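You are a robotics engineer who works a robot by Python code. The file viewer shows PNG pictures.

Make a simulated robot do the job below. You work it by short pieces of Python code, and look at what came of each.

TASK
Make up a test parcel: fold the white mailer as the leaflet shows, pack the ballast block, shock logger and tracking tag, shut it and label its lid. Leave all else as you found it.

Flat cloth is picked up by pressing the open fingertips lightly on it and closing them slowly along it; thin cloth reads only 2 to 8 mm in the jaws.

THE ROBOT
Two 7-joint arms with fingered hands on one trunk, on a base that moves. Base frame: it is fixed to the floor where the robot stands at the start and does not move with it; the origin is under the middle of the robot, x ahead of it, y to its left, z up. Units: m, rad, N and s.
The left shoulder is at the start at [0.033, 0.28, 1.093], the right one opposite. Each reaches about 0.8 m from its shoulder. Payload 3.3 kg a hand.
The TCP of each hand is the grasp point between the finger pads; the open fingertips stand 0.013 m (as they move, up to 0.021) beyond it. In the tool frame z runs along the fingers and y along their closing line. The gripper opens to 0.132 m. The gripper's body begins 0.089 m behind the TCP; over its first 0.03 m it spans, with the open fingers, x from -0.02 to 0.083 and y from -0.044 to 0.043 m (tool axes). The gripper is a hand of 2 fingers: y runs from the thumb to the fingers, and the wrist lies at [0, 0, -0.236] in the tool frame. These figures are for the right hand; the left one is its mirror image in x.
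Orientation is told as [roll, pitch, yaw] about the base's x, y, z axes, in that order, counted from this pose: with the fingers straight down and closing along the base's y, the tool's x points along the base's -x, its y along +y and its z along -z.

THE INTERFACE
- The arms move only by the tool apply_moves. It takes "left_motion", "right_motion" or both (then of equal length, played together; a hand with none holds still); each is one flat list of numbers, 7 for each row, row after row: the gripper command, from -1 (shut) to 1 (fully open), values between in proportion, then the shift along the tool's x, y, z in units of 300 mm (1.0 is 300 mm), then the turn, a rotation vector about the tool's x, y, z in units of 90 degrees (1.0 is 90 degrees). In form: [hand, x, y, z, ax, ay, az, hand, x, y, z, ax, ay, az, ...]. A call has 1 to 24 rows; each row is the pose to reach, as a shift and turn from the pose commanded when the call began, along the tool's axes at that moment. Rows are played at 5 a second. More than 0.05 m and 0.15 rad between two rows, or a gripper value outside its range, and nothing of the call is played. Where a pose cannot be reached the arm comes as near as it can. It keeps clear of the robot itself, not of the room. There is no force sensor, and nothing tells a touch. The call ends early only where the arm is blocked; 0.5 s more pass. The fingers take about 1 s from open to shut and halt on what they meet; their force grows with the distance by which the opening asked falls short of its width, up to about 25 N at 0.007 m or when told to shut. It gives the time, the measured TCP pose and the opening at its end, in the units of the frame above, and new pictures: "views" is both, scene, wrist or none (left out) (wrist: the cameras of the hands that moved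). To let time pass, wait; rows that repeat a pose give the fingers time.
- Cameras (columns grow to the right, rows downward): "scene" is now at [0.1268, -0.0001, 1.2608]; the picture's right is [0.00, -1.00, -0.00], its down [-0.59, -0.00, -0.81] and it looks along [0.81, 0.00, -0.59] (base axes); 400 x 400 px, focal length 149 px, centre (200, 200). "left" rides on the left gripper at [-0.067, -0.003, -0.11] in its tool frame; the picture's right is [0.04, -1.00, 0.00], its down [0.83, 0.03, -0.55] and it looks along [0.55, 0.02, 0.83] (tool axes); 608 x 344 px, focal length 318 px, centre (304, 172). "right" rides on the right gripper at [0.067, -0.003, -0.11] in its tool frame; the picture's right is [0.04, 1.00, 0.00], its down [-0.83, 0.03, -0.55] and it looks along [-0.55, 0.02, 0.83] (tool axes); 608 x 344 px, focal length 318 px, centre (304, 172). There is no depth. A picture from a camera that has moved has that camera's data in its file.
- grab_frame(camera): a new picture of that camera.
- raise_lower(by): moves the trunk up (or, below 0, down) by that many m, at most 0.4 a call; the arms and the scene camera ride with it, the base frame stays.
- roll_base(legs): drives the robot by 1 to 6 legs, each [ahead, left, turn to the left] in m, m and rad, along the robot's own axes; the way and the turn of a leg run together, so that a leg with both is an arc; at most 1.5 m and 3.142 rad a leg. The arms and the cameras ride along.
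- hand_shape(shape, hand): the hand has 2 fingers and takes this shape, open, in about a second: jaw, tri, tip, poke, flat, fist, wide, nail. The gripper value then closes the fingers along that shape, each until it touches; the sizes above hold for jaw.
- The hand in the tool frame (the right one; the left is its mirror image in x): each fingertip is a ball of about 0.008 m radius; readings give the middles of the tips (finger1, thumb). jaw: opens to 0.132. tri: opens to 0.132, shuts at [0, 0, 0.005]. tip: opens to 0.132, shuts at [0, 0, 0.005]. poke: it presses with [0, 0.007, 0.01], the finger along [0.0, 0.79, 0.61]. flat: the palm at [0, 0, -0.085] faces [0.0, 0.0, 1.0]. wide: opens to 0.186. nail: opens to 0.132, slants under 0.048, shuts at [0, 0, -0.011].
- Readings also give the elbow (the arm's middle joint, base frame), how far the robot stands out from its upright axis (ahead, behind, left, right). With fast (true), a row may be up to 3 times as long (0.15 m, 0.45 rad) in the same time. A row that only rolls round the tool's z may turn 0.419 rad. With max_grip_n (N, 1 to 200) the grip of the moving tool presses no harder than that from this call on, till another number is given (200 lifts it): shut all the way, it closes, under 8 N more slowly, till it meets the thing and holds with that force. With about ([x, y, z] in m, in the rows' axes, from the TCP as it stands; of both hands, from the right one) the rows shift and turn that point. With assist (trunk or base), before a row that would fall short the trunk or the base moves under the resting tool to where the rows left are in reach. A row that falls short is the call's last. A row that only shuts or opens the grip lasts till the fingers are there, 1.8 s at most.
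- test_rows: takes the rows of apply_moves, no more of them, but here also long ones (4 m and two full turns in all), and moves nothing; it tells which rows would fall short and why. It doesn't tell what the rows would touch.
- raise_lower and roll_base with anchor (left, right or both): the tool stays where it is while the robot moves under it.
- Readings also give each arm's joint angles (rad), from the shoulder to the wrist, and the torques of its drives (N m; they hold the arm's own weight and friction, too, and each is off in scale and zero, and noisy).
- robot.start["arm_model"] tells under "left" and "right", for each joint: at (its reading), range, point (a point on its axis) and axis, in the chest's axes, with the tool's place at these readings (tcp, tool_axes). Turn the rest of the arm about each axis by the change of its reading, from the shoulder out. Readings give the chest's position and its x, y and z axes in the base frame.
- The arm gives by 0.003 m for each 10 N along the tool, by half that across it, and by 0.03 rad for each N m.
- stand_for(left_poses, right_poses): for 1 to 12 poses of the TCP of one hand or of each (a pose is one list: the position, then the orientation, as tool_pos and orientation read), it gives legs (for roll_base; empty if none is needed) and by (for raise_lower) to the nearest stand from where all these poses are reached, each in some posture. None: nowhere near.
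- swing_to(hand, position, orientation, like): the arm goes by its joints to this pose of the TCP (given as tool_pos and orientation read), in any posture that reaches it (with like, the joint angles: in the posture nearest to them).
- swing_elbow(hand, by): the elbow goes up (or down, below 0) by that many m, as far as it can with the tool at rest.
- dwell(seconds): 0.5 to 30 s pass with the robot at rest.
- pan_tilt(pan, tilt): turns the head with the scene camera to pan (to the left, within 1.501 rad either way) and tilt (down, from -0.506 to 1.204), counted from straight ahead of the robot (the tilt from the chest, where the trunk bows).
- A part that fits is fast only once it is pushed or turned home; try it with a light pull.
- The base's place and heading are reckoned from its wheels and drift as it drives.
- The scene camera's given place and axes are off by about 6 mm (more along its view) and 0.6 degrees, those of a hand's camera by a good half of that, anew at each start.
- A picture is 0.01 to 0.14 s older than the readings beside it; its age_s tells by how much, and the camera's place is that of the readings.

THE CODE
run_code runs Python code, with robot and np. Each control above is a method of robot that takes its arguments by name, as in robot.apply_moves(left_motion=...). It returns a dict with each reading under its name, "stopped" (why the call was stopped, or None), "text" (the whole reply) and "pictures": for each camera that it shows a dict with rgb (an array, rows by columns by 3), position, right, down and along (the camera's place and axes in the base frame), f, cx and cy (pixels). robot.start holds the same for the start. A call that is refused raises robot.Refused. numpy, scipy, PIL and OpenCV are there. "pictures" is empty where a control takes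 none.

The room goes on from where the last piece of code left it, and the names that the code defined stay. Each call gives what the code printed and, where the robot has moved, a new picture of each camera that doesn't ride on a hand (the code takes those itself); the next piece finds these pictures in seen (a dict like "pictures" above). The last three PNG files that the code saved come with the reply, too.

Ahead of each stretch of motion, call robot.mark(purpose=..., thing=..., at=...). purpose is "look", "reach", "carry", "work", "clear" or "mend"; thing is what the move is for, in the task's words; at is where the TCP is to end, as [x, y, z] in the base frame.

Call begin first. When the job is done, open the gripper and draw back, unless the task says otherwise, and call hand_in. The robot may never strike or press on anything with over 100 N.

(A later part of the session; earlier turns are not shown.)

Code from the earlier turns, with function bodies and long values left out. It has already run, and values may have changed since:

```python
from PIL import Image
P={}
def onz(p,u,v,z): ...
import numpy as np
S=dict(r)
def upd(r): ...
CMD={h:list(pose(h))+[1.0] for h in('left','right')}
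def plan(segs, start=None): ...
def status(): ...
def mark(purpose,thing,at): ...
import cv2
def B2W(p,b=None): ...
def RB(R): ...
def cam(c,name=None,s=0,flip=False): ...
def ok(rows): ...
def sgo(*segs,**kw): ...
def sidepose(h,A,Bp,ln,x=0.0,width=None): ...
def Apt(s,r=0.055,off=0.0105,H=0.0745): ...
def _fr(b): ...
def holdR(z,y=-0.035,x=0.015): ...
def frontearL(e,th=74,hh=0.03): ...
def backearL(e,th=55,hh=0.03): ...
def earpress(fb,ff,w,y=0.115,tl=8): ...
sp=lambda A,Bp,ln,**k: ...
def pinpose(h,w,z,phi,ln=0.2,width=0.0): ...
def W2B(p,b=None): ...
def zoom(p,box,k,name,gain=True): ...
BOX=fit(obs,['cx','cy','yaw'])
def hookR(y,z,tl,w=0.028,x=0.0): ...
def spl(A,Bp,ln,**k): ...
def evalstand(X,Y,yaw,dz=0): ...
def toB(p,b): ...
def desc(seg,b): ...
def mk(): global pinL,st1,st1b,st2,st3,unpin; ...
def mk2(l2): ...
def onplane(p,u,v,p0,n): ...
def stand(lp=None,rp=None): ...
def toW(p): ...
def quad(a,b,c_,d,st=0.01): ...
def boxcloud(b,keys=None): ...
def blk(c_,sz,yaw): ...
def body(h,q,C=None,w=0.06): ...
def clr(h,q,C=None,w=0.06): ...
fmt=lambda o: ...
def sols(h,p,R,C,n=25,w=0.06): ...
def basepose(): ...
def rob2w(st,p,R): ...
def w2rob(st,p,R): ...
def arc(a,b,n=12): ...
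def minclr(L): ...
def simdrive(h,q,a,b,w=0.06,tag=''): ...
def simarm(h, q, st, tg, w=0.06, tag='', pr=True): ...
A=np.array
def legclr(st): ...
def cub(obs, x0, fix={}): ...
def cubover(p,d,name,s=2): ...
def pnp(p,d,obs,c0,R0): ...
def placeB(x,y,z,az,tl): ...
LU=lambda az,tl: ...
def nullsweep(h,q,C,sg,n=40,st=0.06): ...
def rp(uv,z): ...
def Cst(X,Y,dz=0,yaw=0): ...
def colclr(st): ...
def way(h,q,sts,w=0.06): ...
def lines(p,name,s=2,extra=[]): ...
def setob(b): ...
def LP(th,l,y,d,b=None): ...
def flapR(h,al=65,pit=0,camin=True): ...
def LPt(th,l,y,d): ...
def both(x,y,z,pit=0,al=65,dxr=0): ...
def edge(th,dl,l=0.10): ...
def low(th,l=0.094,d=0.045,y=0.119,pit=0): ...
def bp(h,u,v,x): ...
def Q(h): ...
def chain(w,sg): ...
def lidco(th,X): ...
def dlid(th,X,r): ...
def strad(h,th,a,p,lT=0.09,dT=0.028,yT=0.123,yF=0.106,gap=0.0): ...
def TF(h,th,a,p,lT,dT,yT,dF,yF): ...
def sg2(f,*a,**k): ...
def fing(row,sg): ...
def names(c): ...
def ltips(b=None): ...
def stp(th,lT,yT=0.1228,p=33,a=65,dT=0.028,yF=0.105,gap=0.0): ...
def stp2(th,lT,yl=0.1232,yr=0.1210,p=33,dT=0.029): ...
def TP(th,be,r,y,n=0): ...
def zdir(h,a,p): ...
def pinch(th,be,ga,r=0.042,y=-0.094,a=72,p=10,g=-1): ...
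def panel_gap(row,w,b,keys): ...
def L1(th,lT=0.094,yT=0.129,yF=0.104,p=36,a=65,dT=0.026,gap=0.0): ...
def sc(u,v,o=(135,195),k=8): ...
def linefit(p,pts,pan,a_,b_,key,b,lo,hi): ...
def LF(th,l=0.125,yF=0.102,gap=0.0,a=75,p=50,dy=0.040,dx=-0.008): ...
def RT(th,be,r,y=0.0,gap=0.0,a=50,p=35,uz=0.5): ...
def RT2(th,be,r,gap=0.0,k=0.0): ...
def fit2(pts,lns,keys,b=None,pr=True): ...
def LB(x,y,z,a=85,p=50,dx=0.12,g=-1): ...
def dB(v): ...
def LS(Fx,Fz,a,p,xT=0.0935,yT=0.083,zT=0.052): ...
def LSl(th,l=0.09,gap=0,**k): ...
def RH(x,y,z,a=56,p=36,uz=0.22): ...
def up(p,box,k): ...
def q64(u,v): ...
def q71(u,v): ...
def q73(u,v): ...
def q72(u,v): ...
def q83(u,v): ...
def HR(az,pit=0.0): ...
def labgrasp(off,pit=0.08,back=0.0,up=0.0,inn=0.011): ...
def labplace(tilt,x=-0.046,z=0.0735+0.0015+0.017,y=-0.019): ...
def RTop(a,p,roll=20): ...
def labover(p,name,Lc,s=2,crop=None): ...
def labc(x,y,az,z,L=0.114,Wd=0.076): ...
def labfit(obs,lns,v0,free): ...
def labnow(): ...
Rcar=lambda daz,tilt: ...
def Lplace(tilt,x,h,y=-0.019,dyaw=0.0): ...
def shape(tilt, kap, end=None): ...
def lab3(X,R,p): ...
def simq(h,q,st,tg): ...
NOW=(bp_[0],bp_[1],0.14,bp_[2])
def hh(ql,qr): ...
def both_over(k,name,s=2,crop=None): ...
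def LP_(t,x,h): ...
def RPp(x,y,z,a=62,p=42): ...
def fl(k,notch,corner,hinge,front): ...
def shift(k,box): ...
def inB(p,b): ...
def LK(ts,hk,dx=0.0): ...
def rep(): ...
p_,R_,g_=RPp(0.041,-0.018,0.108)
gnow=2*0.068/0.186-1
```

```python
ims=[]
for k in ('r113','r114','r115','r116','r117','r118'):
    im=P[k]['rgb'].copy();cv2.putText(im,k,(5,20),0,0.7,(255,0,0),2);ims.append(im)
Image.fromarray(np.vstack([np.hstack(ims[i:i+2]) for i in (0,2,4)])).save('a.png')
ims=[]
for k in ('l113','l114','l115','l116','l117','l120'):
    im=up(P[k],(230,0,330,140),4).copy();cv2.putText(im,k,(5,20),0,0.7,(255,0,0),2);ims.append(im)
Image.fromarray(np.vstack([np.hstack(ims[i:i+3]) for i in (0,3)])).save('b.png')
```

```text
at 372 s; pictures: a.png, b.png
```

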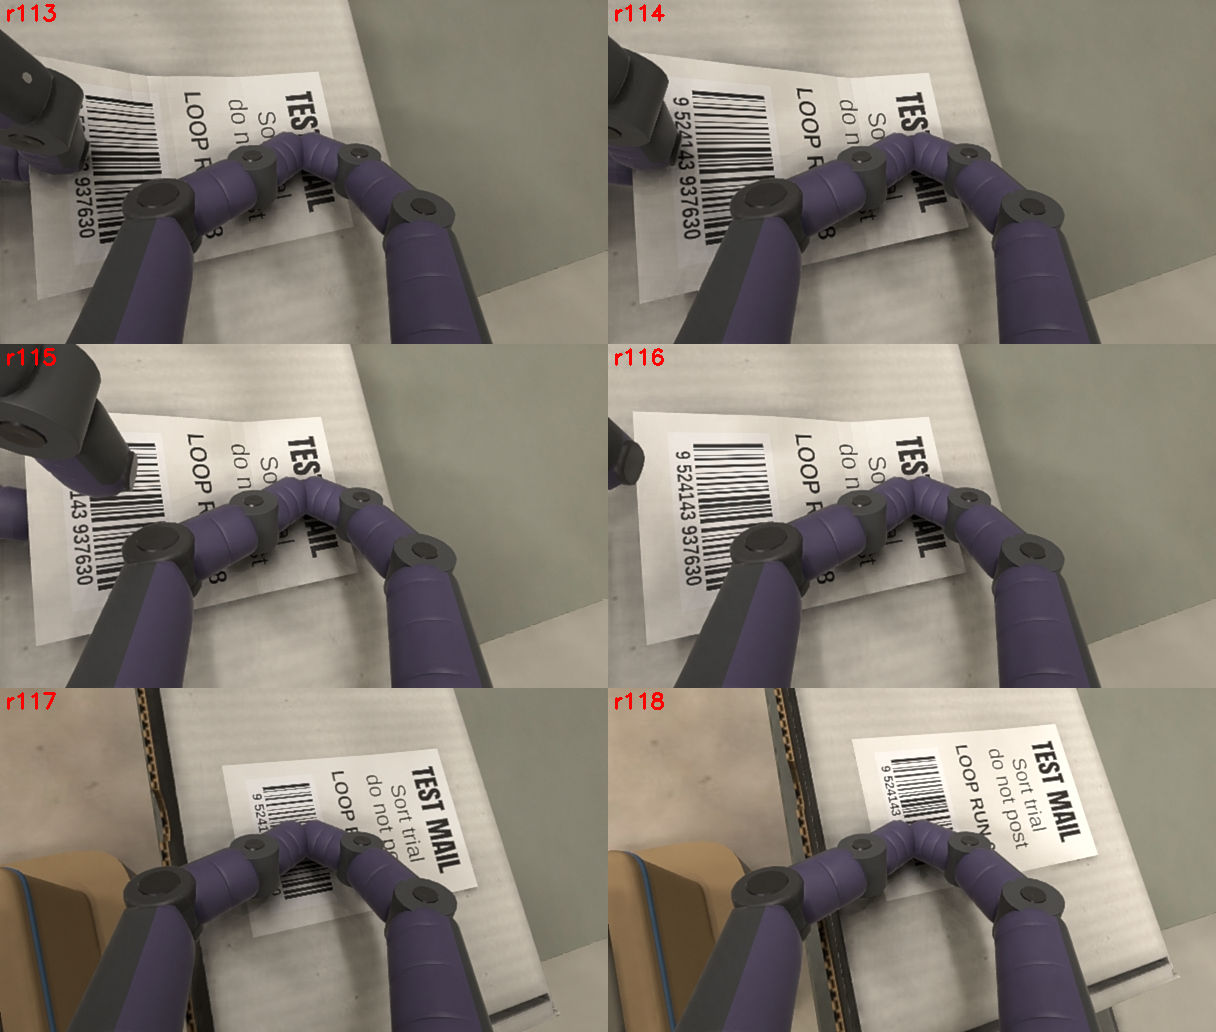

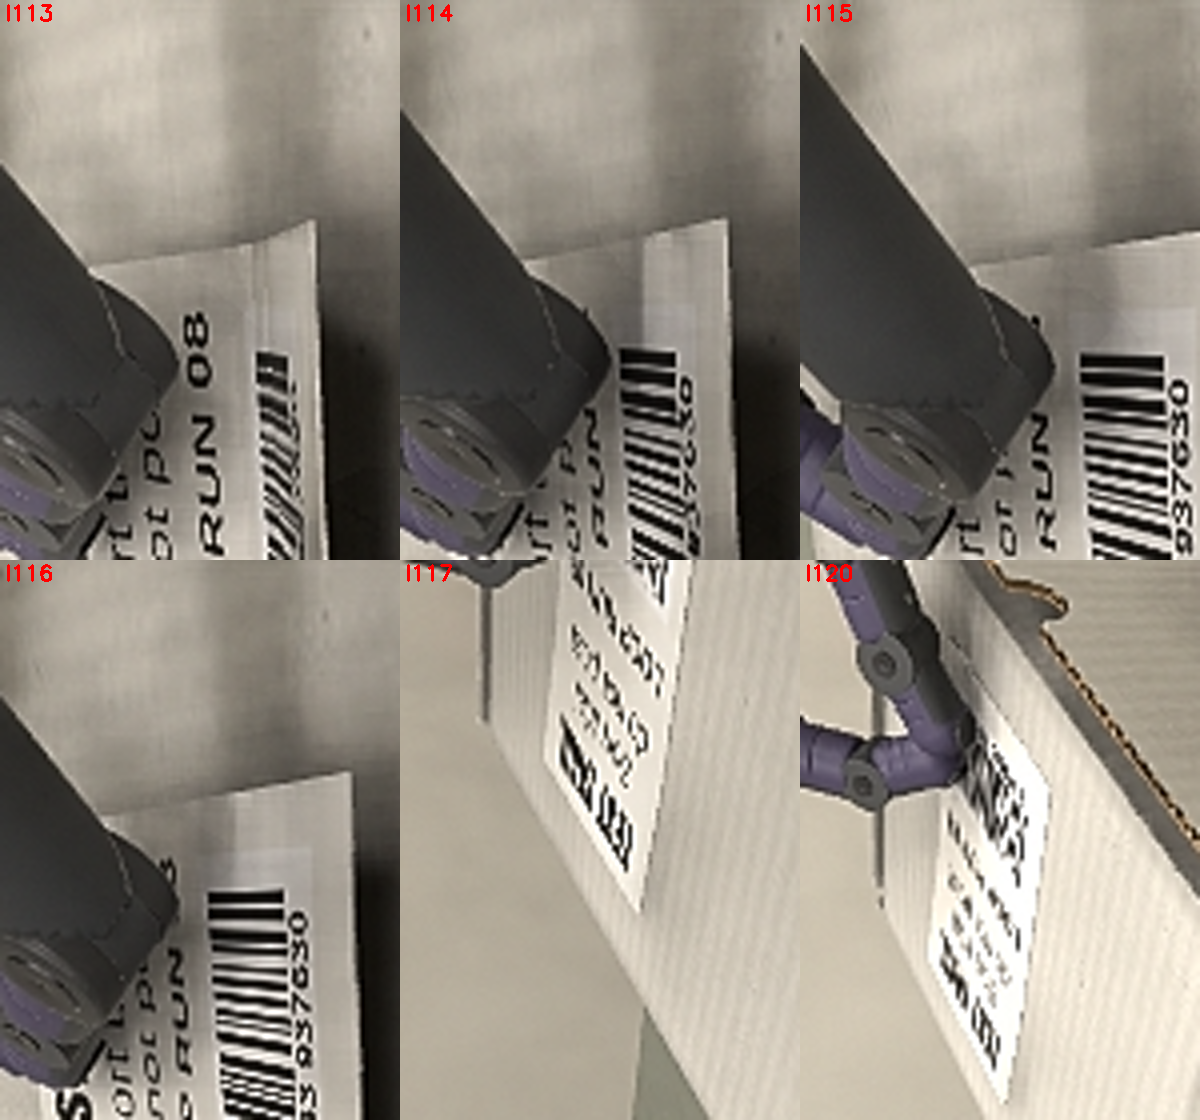

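```python
mark('work','label',RPp(-0.051,-0.018,0.070)[0])
sgo(dict(right=RPp(-0.040,-0.018,0.098),n=3),dict(right=RPp(-0.051,-0.018,0.084),n=2),dict(right=RPp(-0.052,-0.018,0.070),n=3),dict(right=RPp(-0.052,-0.018,0.070),n=2))
rep();cam('left','l132',0);cam('right','r132',0)
Rsp=RB(RTop(90,45,0));psp=B2W([0.0005,-0.04,0.071])+0.013*Rsp[:,2]
mark('clear','label',psp+A([0,0,0.045]))
p_,R_,g_=RPp(-0.050,-0.02,0.100)
sgo(dict(right=(p_,R_,-1),n=2),dict(right=(psp+A([0,0,0.045]),Rsp,1.0),n=6))
rep();print(S['right_width'])
cam('left','l133',0);cam('right','r133',0)
Image.fromarray(cv2.resize(P['l133']['rgb'],None,fx=2,fy=2,interpolation=cv2.INTER_CUBIC)).save('a.png')
Image.fromarray(cv2.resize(P['r133']['rgb'],None,fx=2,fy=2,interpolation=cv2.INTER_CUBIC)).save('b.png')
```

```text
err [-0.8  0.7  8.3] [[-0.0384, -0.021, 0.0826], [-0.0475, -0.0206, 0.0823]] [5.82, -0.8, 0.32, -1.52, -0.87, -0.48, 0.04]
err [-0.4  0.   0.5] [[0.0698, -0.0279, 0.1043], [-0.0732, -0.0286, 0.105]] [11.71, -1.55, 3.78, 0.46, 0.61, 0.2, 0.09]
0.1148
at 376 s; pictures: scene, a.png, b.png
```

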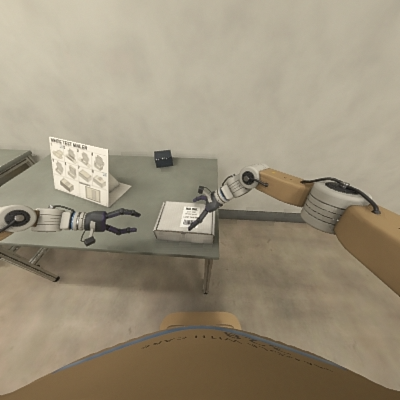

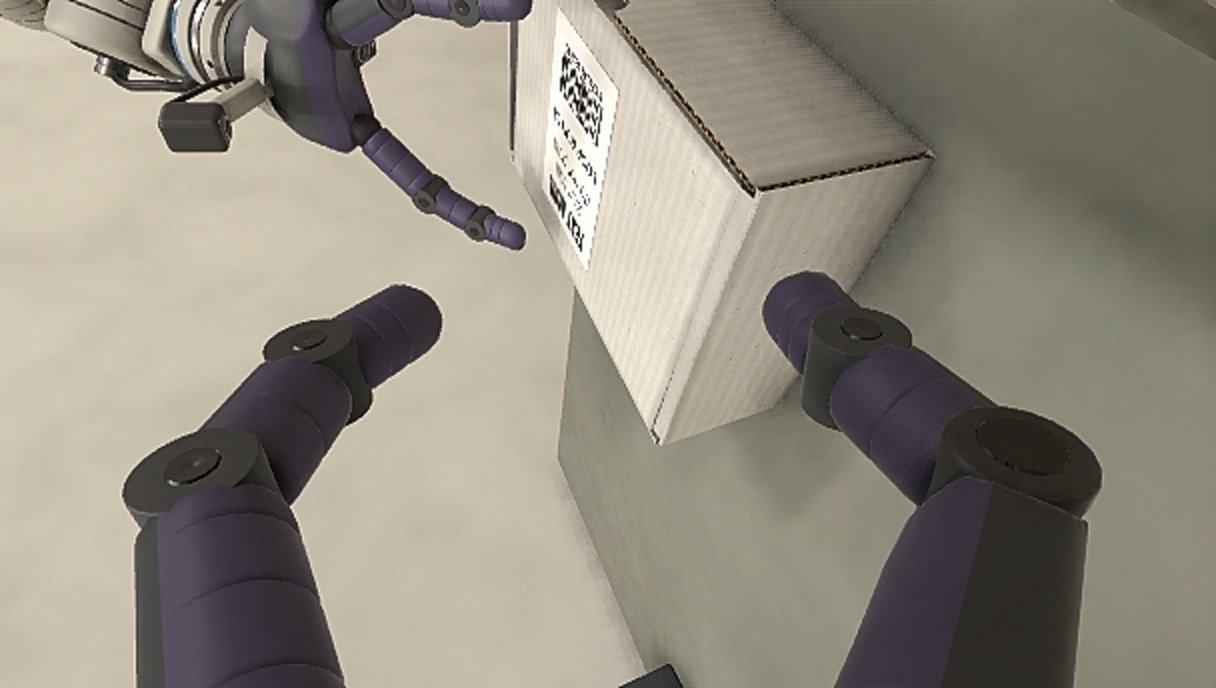

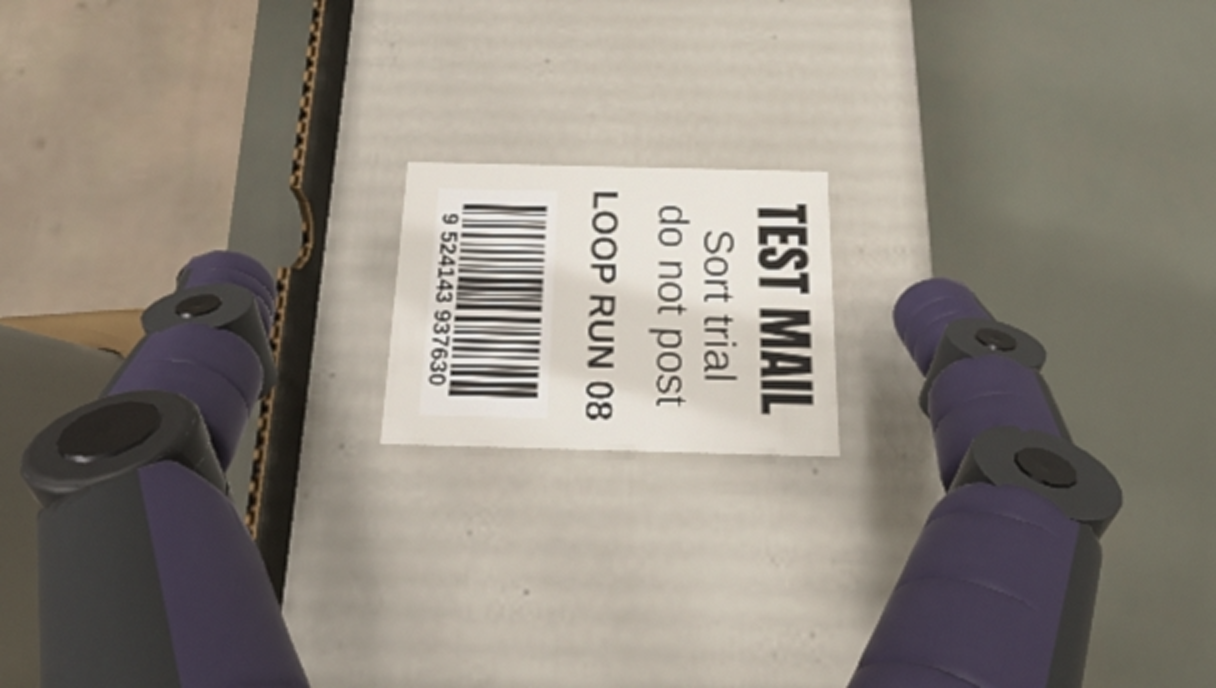

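```python
p3=P['r133']
for nm,uv in [('f top',(316,0)),('f top',(284,270)),('f top',(252,530)),('lid F',(353,0)),('lid F',(283,600)),('lid B',(911,0)),('lid B',(931,270)),('labFL',(408,162)),('labBL',(828,172)),('labBR',(840,456)),('labFR',(381,443))]:
    X=onz(p3,uv[0]/2,uv[1]/2,0.8555);print(nm,np.round(W2B(X),4))
print()
for nm,uv in [('f top',(329,0)),('f top',(295,250)),('f top',(243,625)),('lid F',(343,0)),('lid B',(897,0)),('lid B',(935,600))]:
    X=onz(P['r127'],uv[0]/2,uv[1]/2,0.8555);print(nm,np.round(W2B(X),4))
r=robot.grab_frame(camera='right');print(r.get('right_width'),r.get('time'))
```

```text
f top [-0.0845  0.0651  0.0745]
f top [-0.083  -0.0135  0.0745]
f top [-0.0821 -0.0773  0.0745]
lid F [-0.0744  0.0657  0.0745]
lid F [-0.0729 -0.0926  0.0745]
lid B [0.0838 0.0747 0.0745]
lid B [ 0.0842 -0.0063  0.0745]
labFL [-0.0546  0.0177  0.0745]
labBL [0.0578 0.0202 0.0745]
labBR [ 0.0582 -0.0554  0.0745]
labFR [-0.0541 -0.0561  0.0745]

f top [-0.0823  0.0591  0.0745]
f top [-0.0815 -0.0143  0.0745]
f top [-0.0807 -0.1042  0.0745]
lid F [-0.0785  0.0594  0.0745]
lid B [0.0786 0.0702 0.0745]
lid B [ 0.0796 -0.093   0.0745]
None None
at 376 s; pictures: none, as the robot has not moved
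```

```python
p_,R_,g_=CMD['right']
tgt=p_+A([0,0,-0.045])
mark('mend','white mailer',tgt)
sgo(dict(right=(p_+A([0,0,-0.015]),R_,1.0),n=2),max_grip_n=18)
print(S['right_width'])
assert S['right_width']>0.18
sgo(dict(right=(p_+A([0,0,-0.035]),R_,1.0),n=2),dict(right=(tgt,R_,1.0),n=1),dict(right=(tgt,R_,2*0.140/0.186-1),n=1),dict(right=(tgt,R_,2*0.140/0.186-1),n=4))
rep();print(S['right_width'],S['right_fingertips'])
cam('left','l134',0);cam('right','r134',0)
Image.fromarray(cv2.resize(P['l134']['rgb'],None,fx=2,fy=2,interpolation=cv2.INTER_CUBIC)).save('a.png')
Image.fromarray(cv2.resize(P['r134']['rgb'],None,fx=2,fy=2,interpolation=cv2.INTER_CUBIC)).save('b.png')
```

```text
0.1848
err [2.1 0.9 1.7] [[0.0918, -0.0331, 0.0693], [-0.0889, -0.0342, 0.0673]] [9.9, -2.68, 1.62, -0.49, 0.19, -0.15, 0.04]
0.1677 [[0.0013, 0.0894, -0.0055], [-0.0001, -0.0913, -0.0068]]
at 379 s; pictures: scene, a.png, b.png
```

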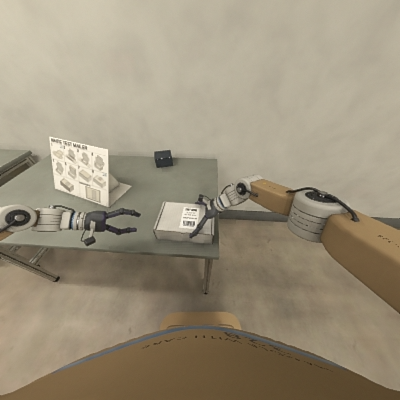

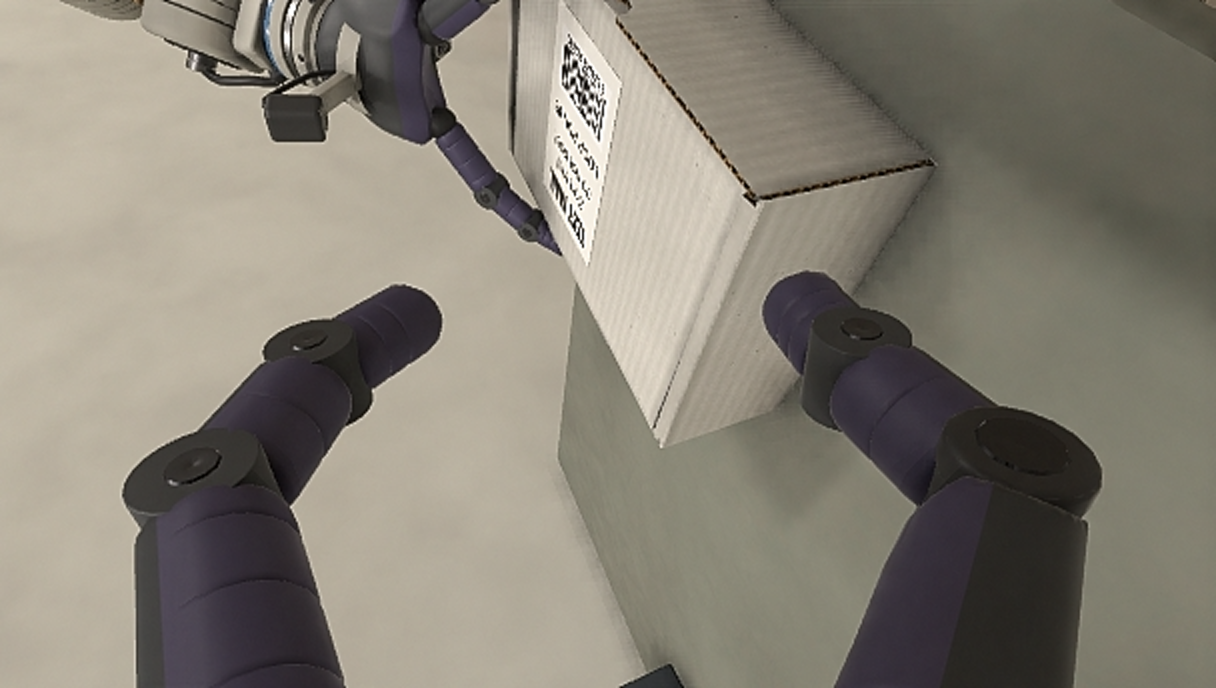

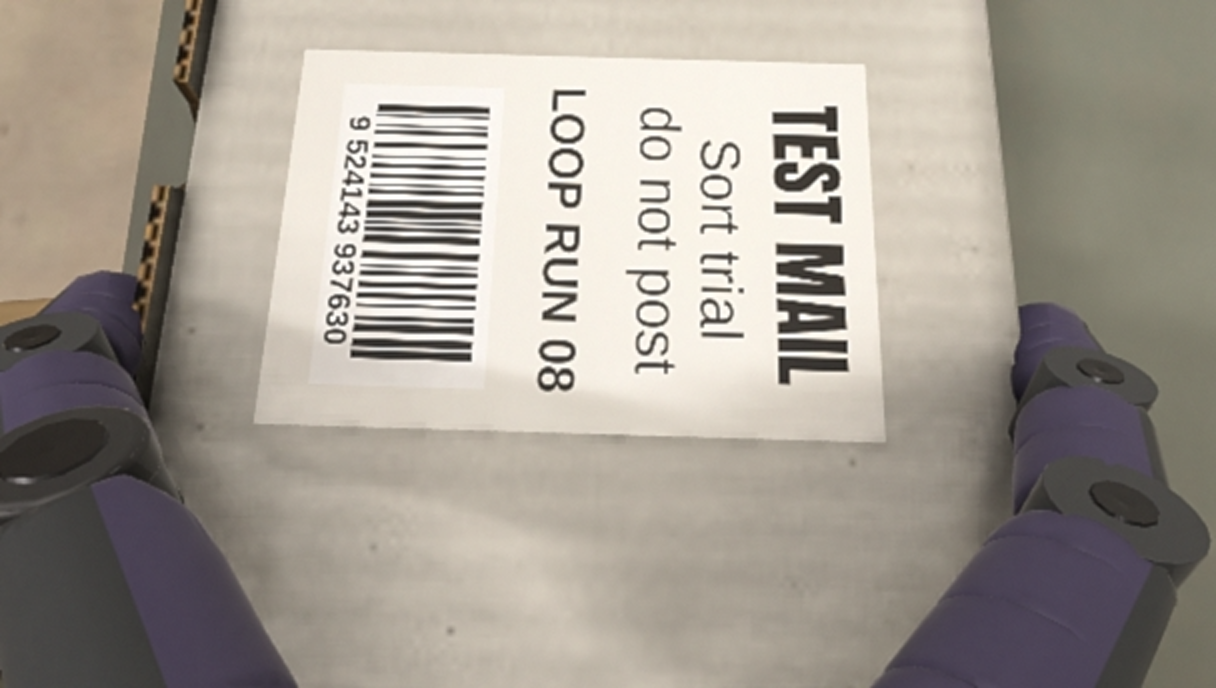

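```python
p_,R_,g_=CMD['right'];pL,RL,gL=CMD['left']
setob(BOX)
pr_end=A([0.03,-0.01,1.00]);Rr_end=RB(RTop(65,35,0))
pl_end=pL+A([-0.05,0.06,0.06])
simarm('right',Q('right'),NOW,[(p_+A([0,0,0.05]),R_),(pr_end,Rr_end)],w=0.13,tag='R')
simarm('left',Q('left'),NOW,[(pl_end,RL)],w=0.13,tag='L')
segs=[dict(right=(p_+A([0.002,0,0.003]),R_,1.0),n=2),dict(right=(p_+A([0.002,0,0.05]),R_,1.0),n=3),dict(right=(pr_end,Rr_end,1.0),left=(pl_end,RL,1.0),n=5)]
print(ok(plan(segs)))
```

```text
R rows 7 err 0.004 mar 0.03 box 0.003 leaf 0.452 disp 0.451 wall 0.555 table 0.138 q [ 0.55  0.51 -0.31  2.24 -1.44 -0.45  2.97] elb [-0.17 -0.35  1.03]
L rows 3 err 0.000 mar 0.68 box 0.096 leaf 0.309 disp 0.569 wall 0.726 table 0.168 q [ 0.62  1.34 -0.78  1.67 -0.76  0.77  0.73] elb [-0.3   0.62  1.18]
True
at 379 s; pictures: scene
```

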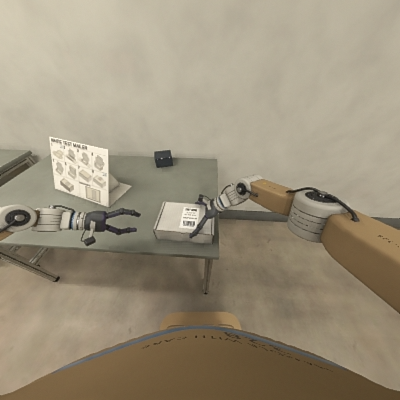

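```python
pr_end=A([0.07,-0.01,1.00]);Rr_end=RB(RTop(72,35,0))
simarm('right',Q('right'),NOW,[(p_+A([0,0,0.05]),R_),(pr_end,Rr_end)],w=0.13,tag='R')
segs[2]=dict(right=(pr_end,Rr_end,1.0),left=(pl_end,RL,1.0),n=5)
mark('clear','white mailer',pr_end)
sgo(*segs)
status()
cam('left','l135',0);cam('right','r135',0);cam('scene','s135',0)
Image.fromarray(cv2.resize(P['l135']['rgb'],None,fx=2,fy=2,interpolation=cv2.INTER_CUBIC)).save('a.png')
Image.fromarray(cv2.resize(P['r135']['rgb'],None,fx=2,fy=2,interpolation=cv2.INTER_CUBIC)).save('b.png')
Image.fromarray(up(P['s135'],(30,110,270,290),5)).save('c.png')
```

```text
R rows 7 err 0.000 mar 0.45 box 0.003 leaf 0.452 disp 0.451 wall 0.555 table 0.138 q [ 1.06  0.84 -1.09  2.01 -0.82 -0.13  2.9 ] elb [-0.13 -0.41  1.14]
left p [0.0008 0.3859 0.9913] err [-1.5  2.8  0.3] aerr 0.007 w 0.1313 q [0.614, 1.346, -0.778, 1.681, -0.754, 0.771, 0.733] tq [6.84, 9.3, 6.67, 1.66, 0.68, 0.54, 0.01]
right p [ 0.0687 -0.0095  1.0001] err [-1.3  0.5  0.1] aerr 0.002 w 0.1849 q [1.08, 0.857, -1.119, 2.012, -0.789, -0.124, 2.896] tq [8.59, 0.61, 5.04, 1.21, 0.94, 0.0, 0.06]
at 383 s; pictures: scene, a.png, b.png, c.png
```

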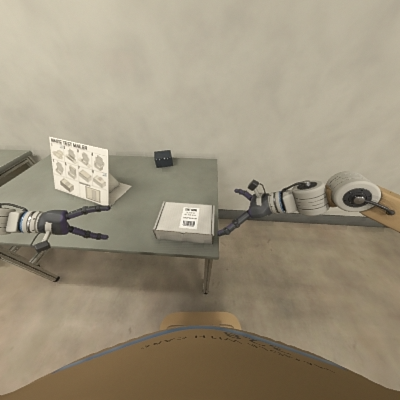

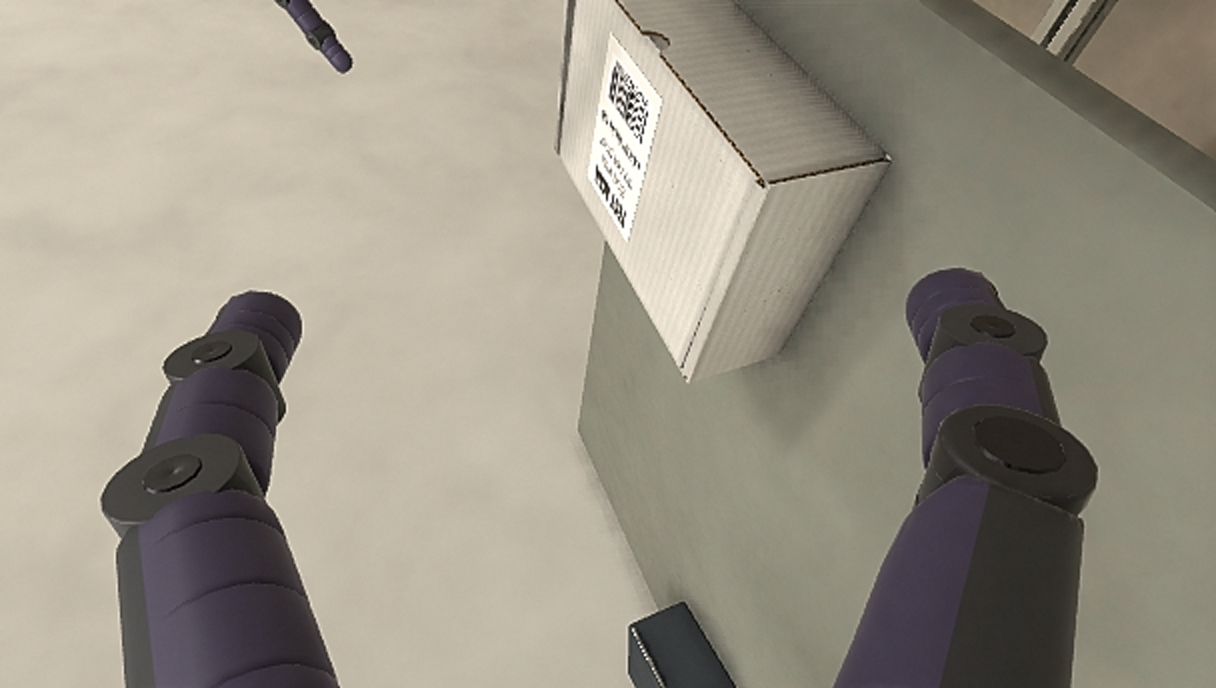

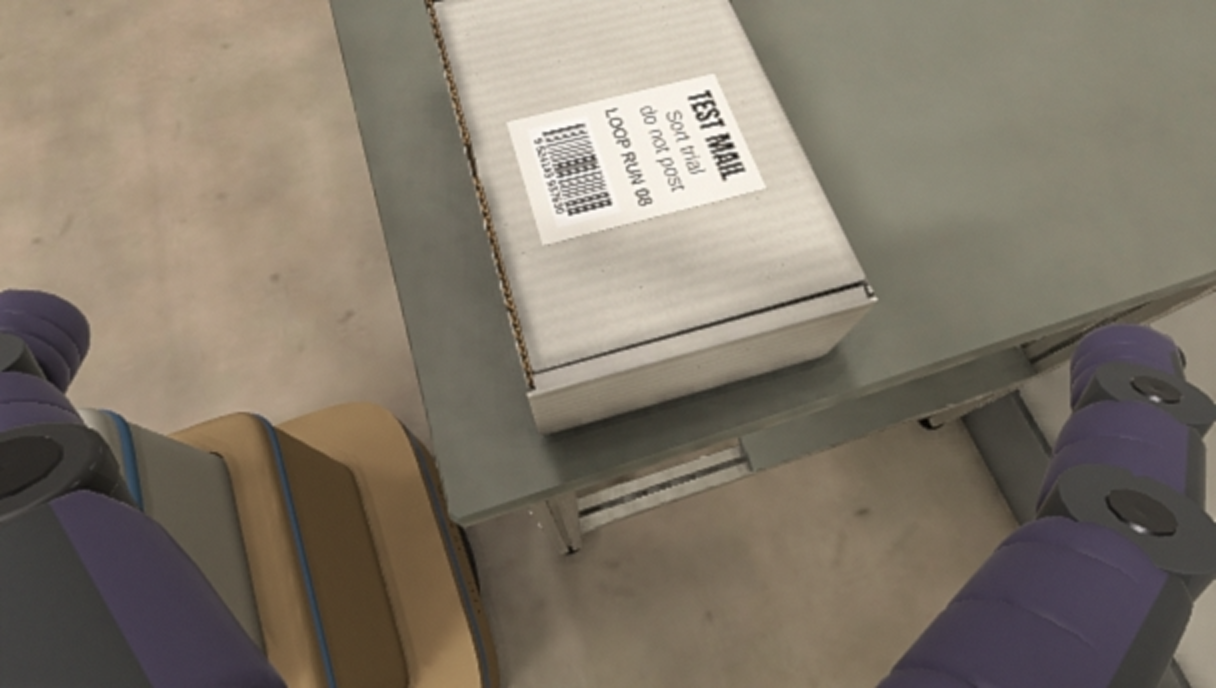

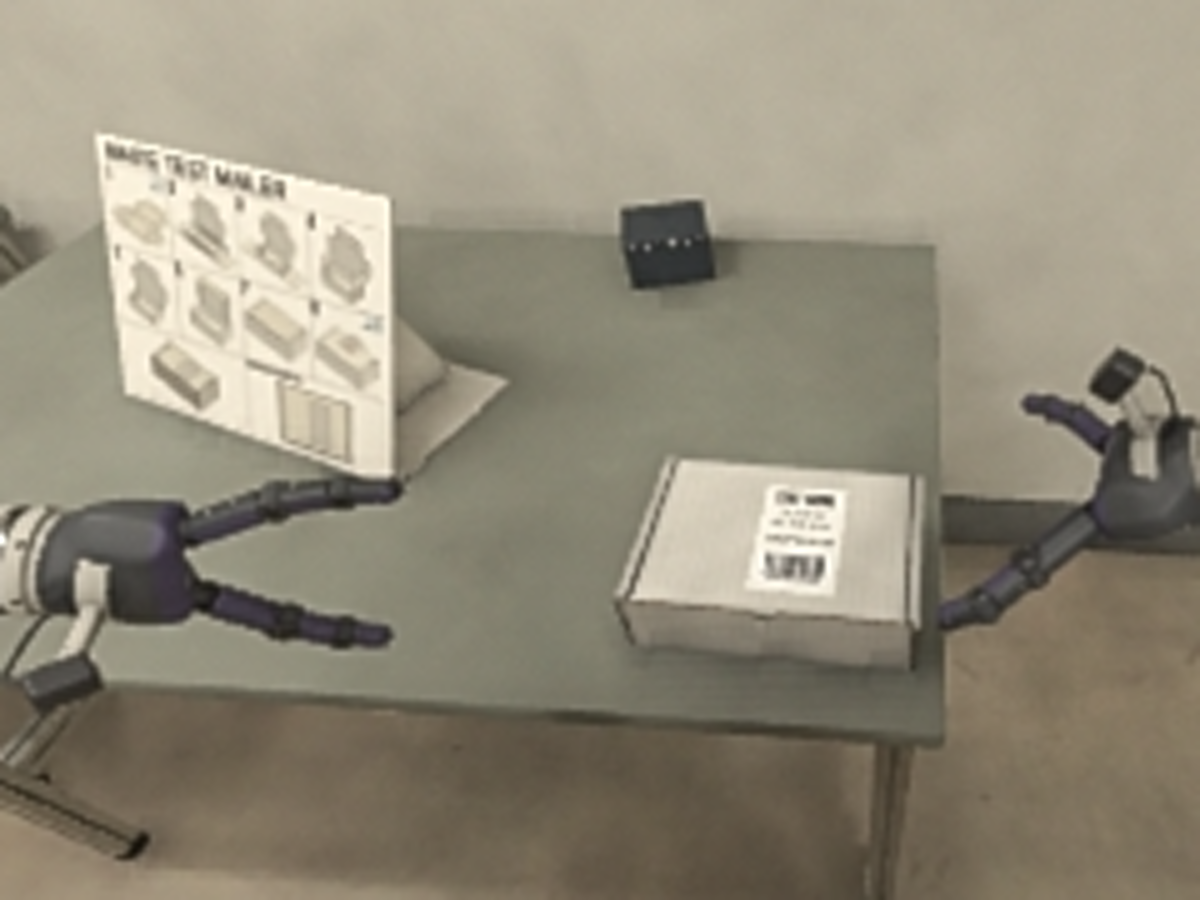

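```python
upd(robot.dwell(seconds=3))
cam('left','l136',0);cam('right','r136',0)
Image.fromarray(np.hstack([up(P[k],(260,0,460,200),3) for k in ('l135','l136')])).save('a.png')
Image.fromarray(up(P['r136'],(200,0,450,230),4)).save('b.png')
```

```text
at 386 s; pictures: scene, a.png, b.png
```

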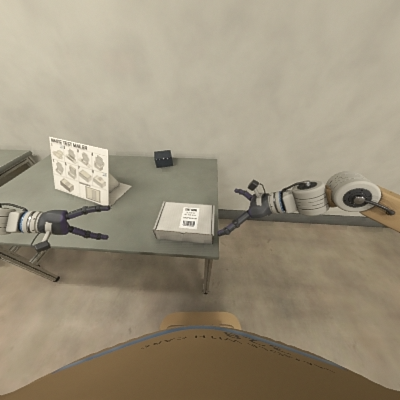

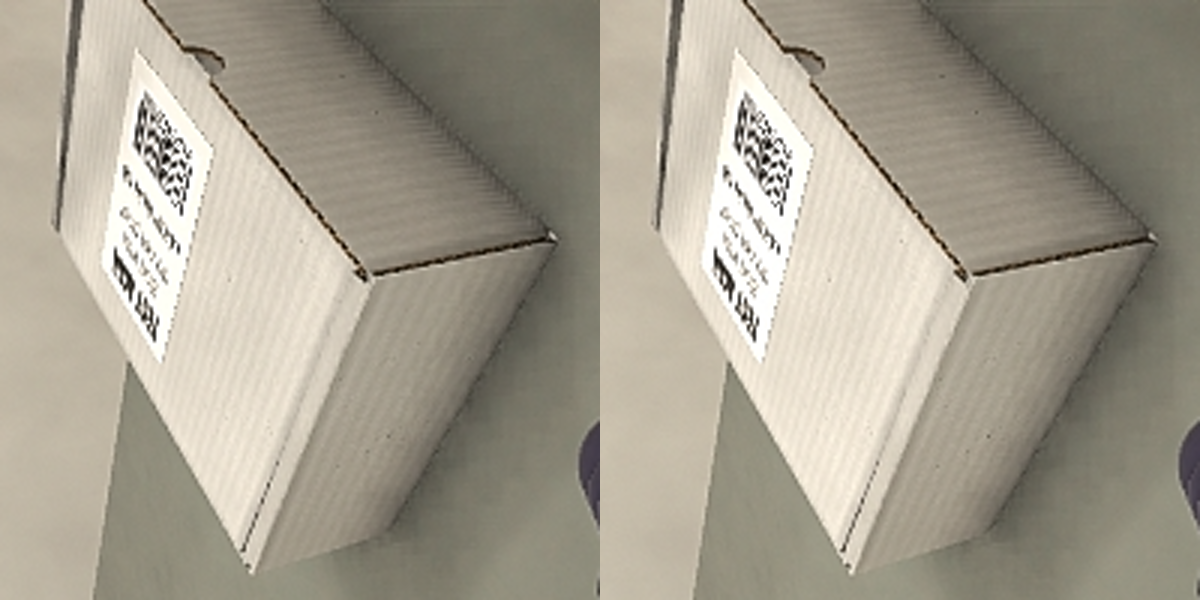

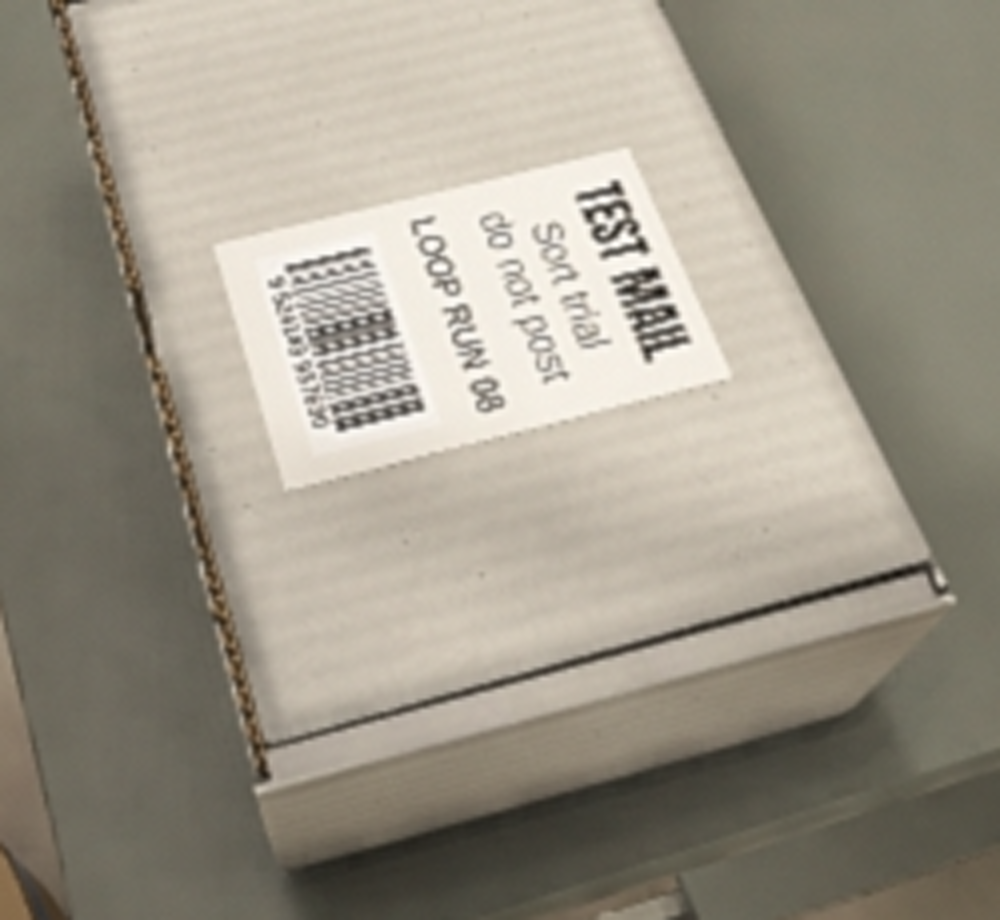

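Request:
hand_in()

```text
Handed in.
```

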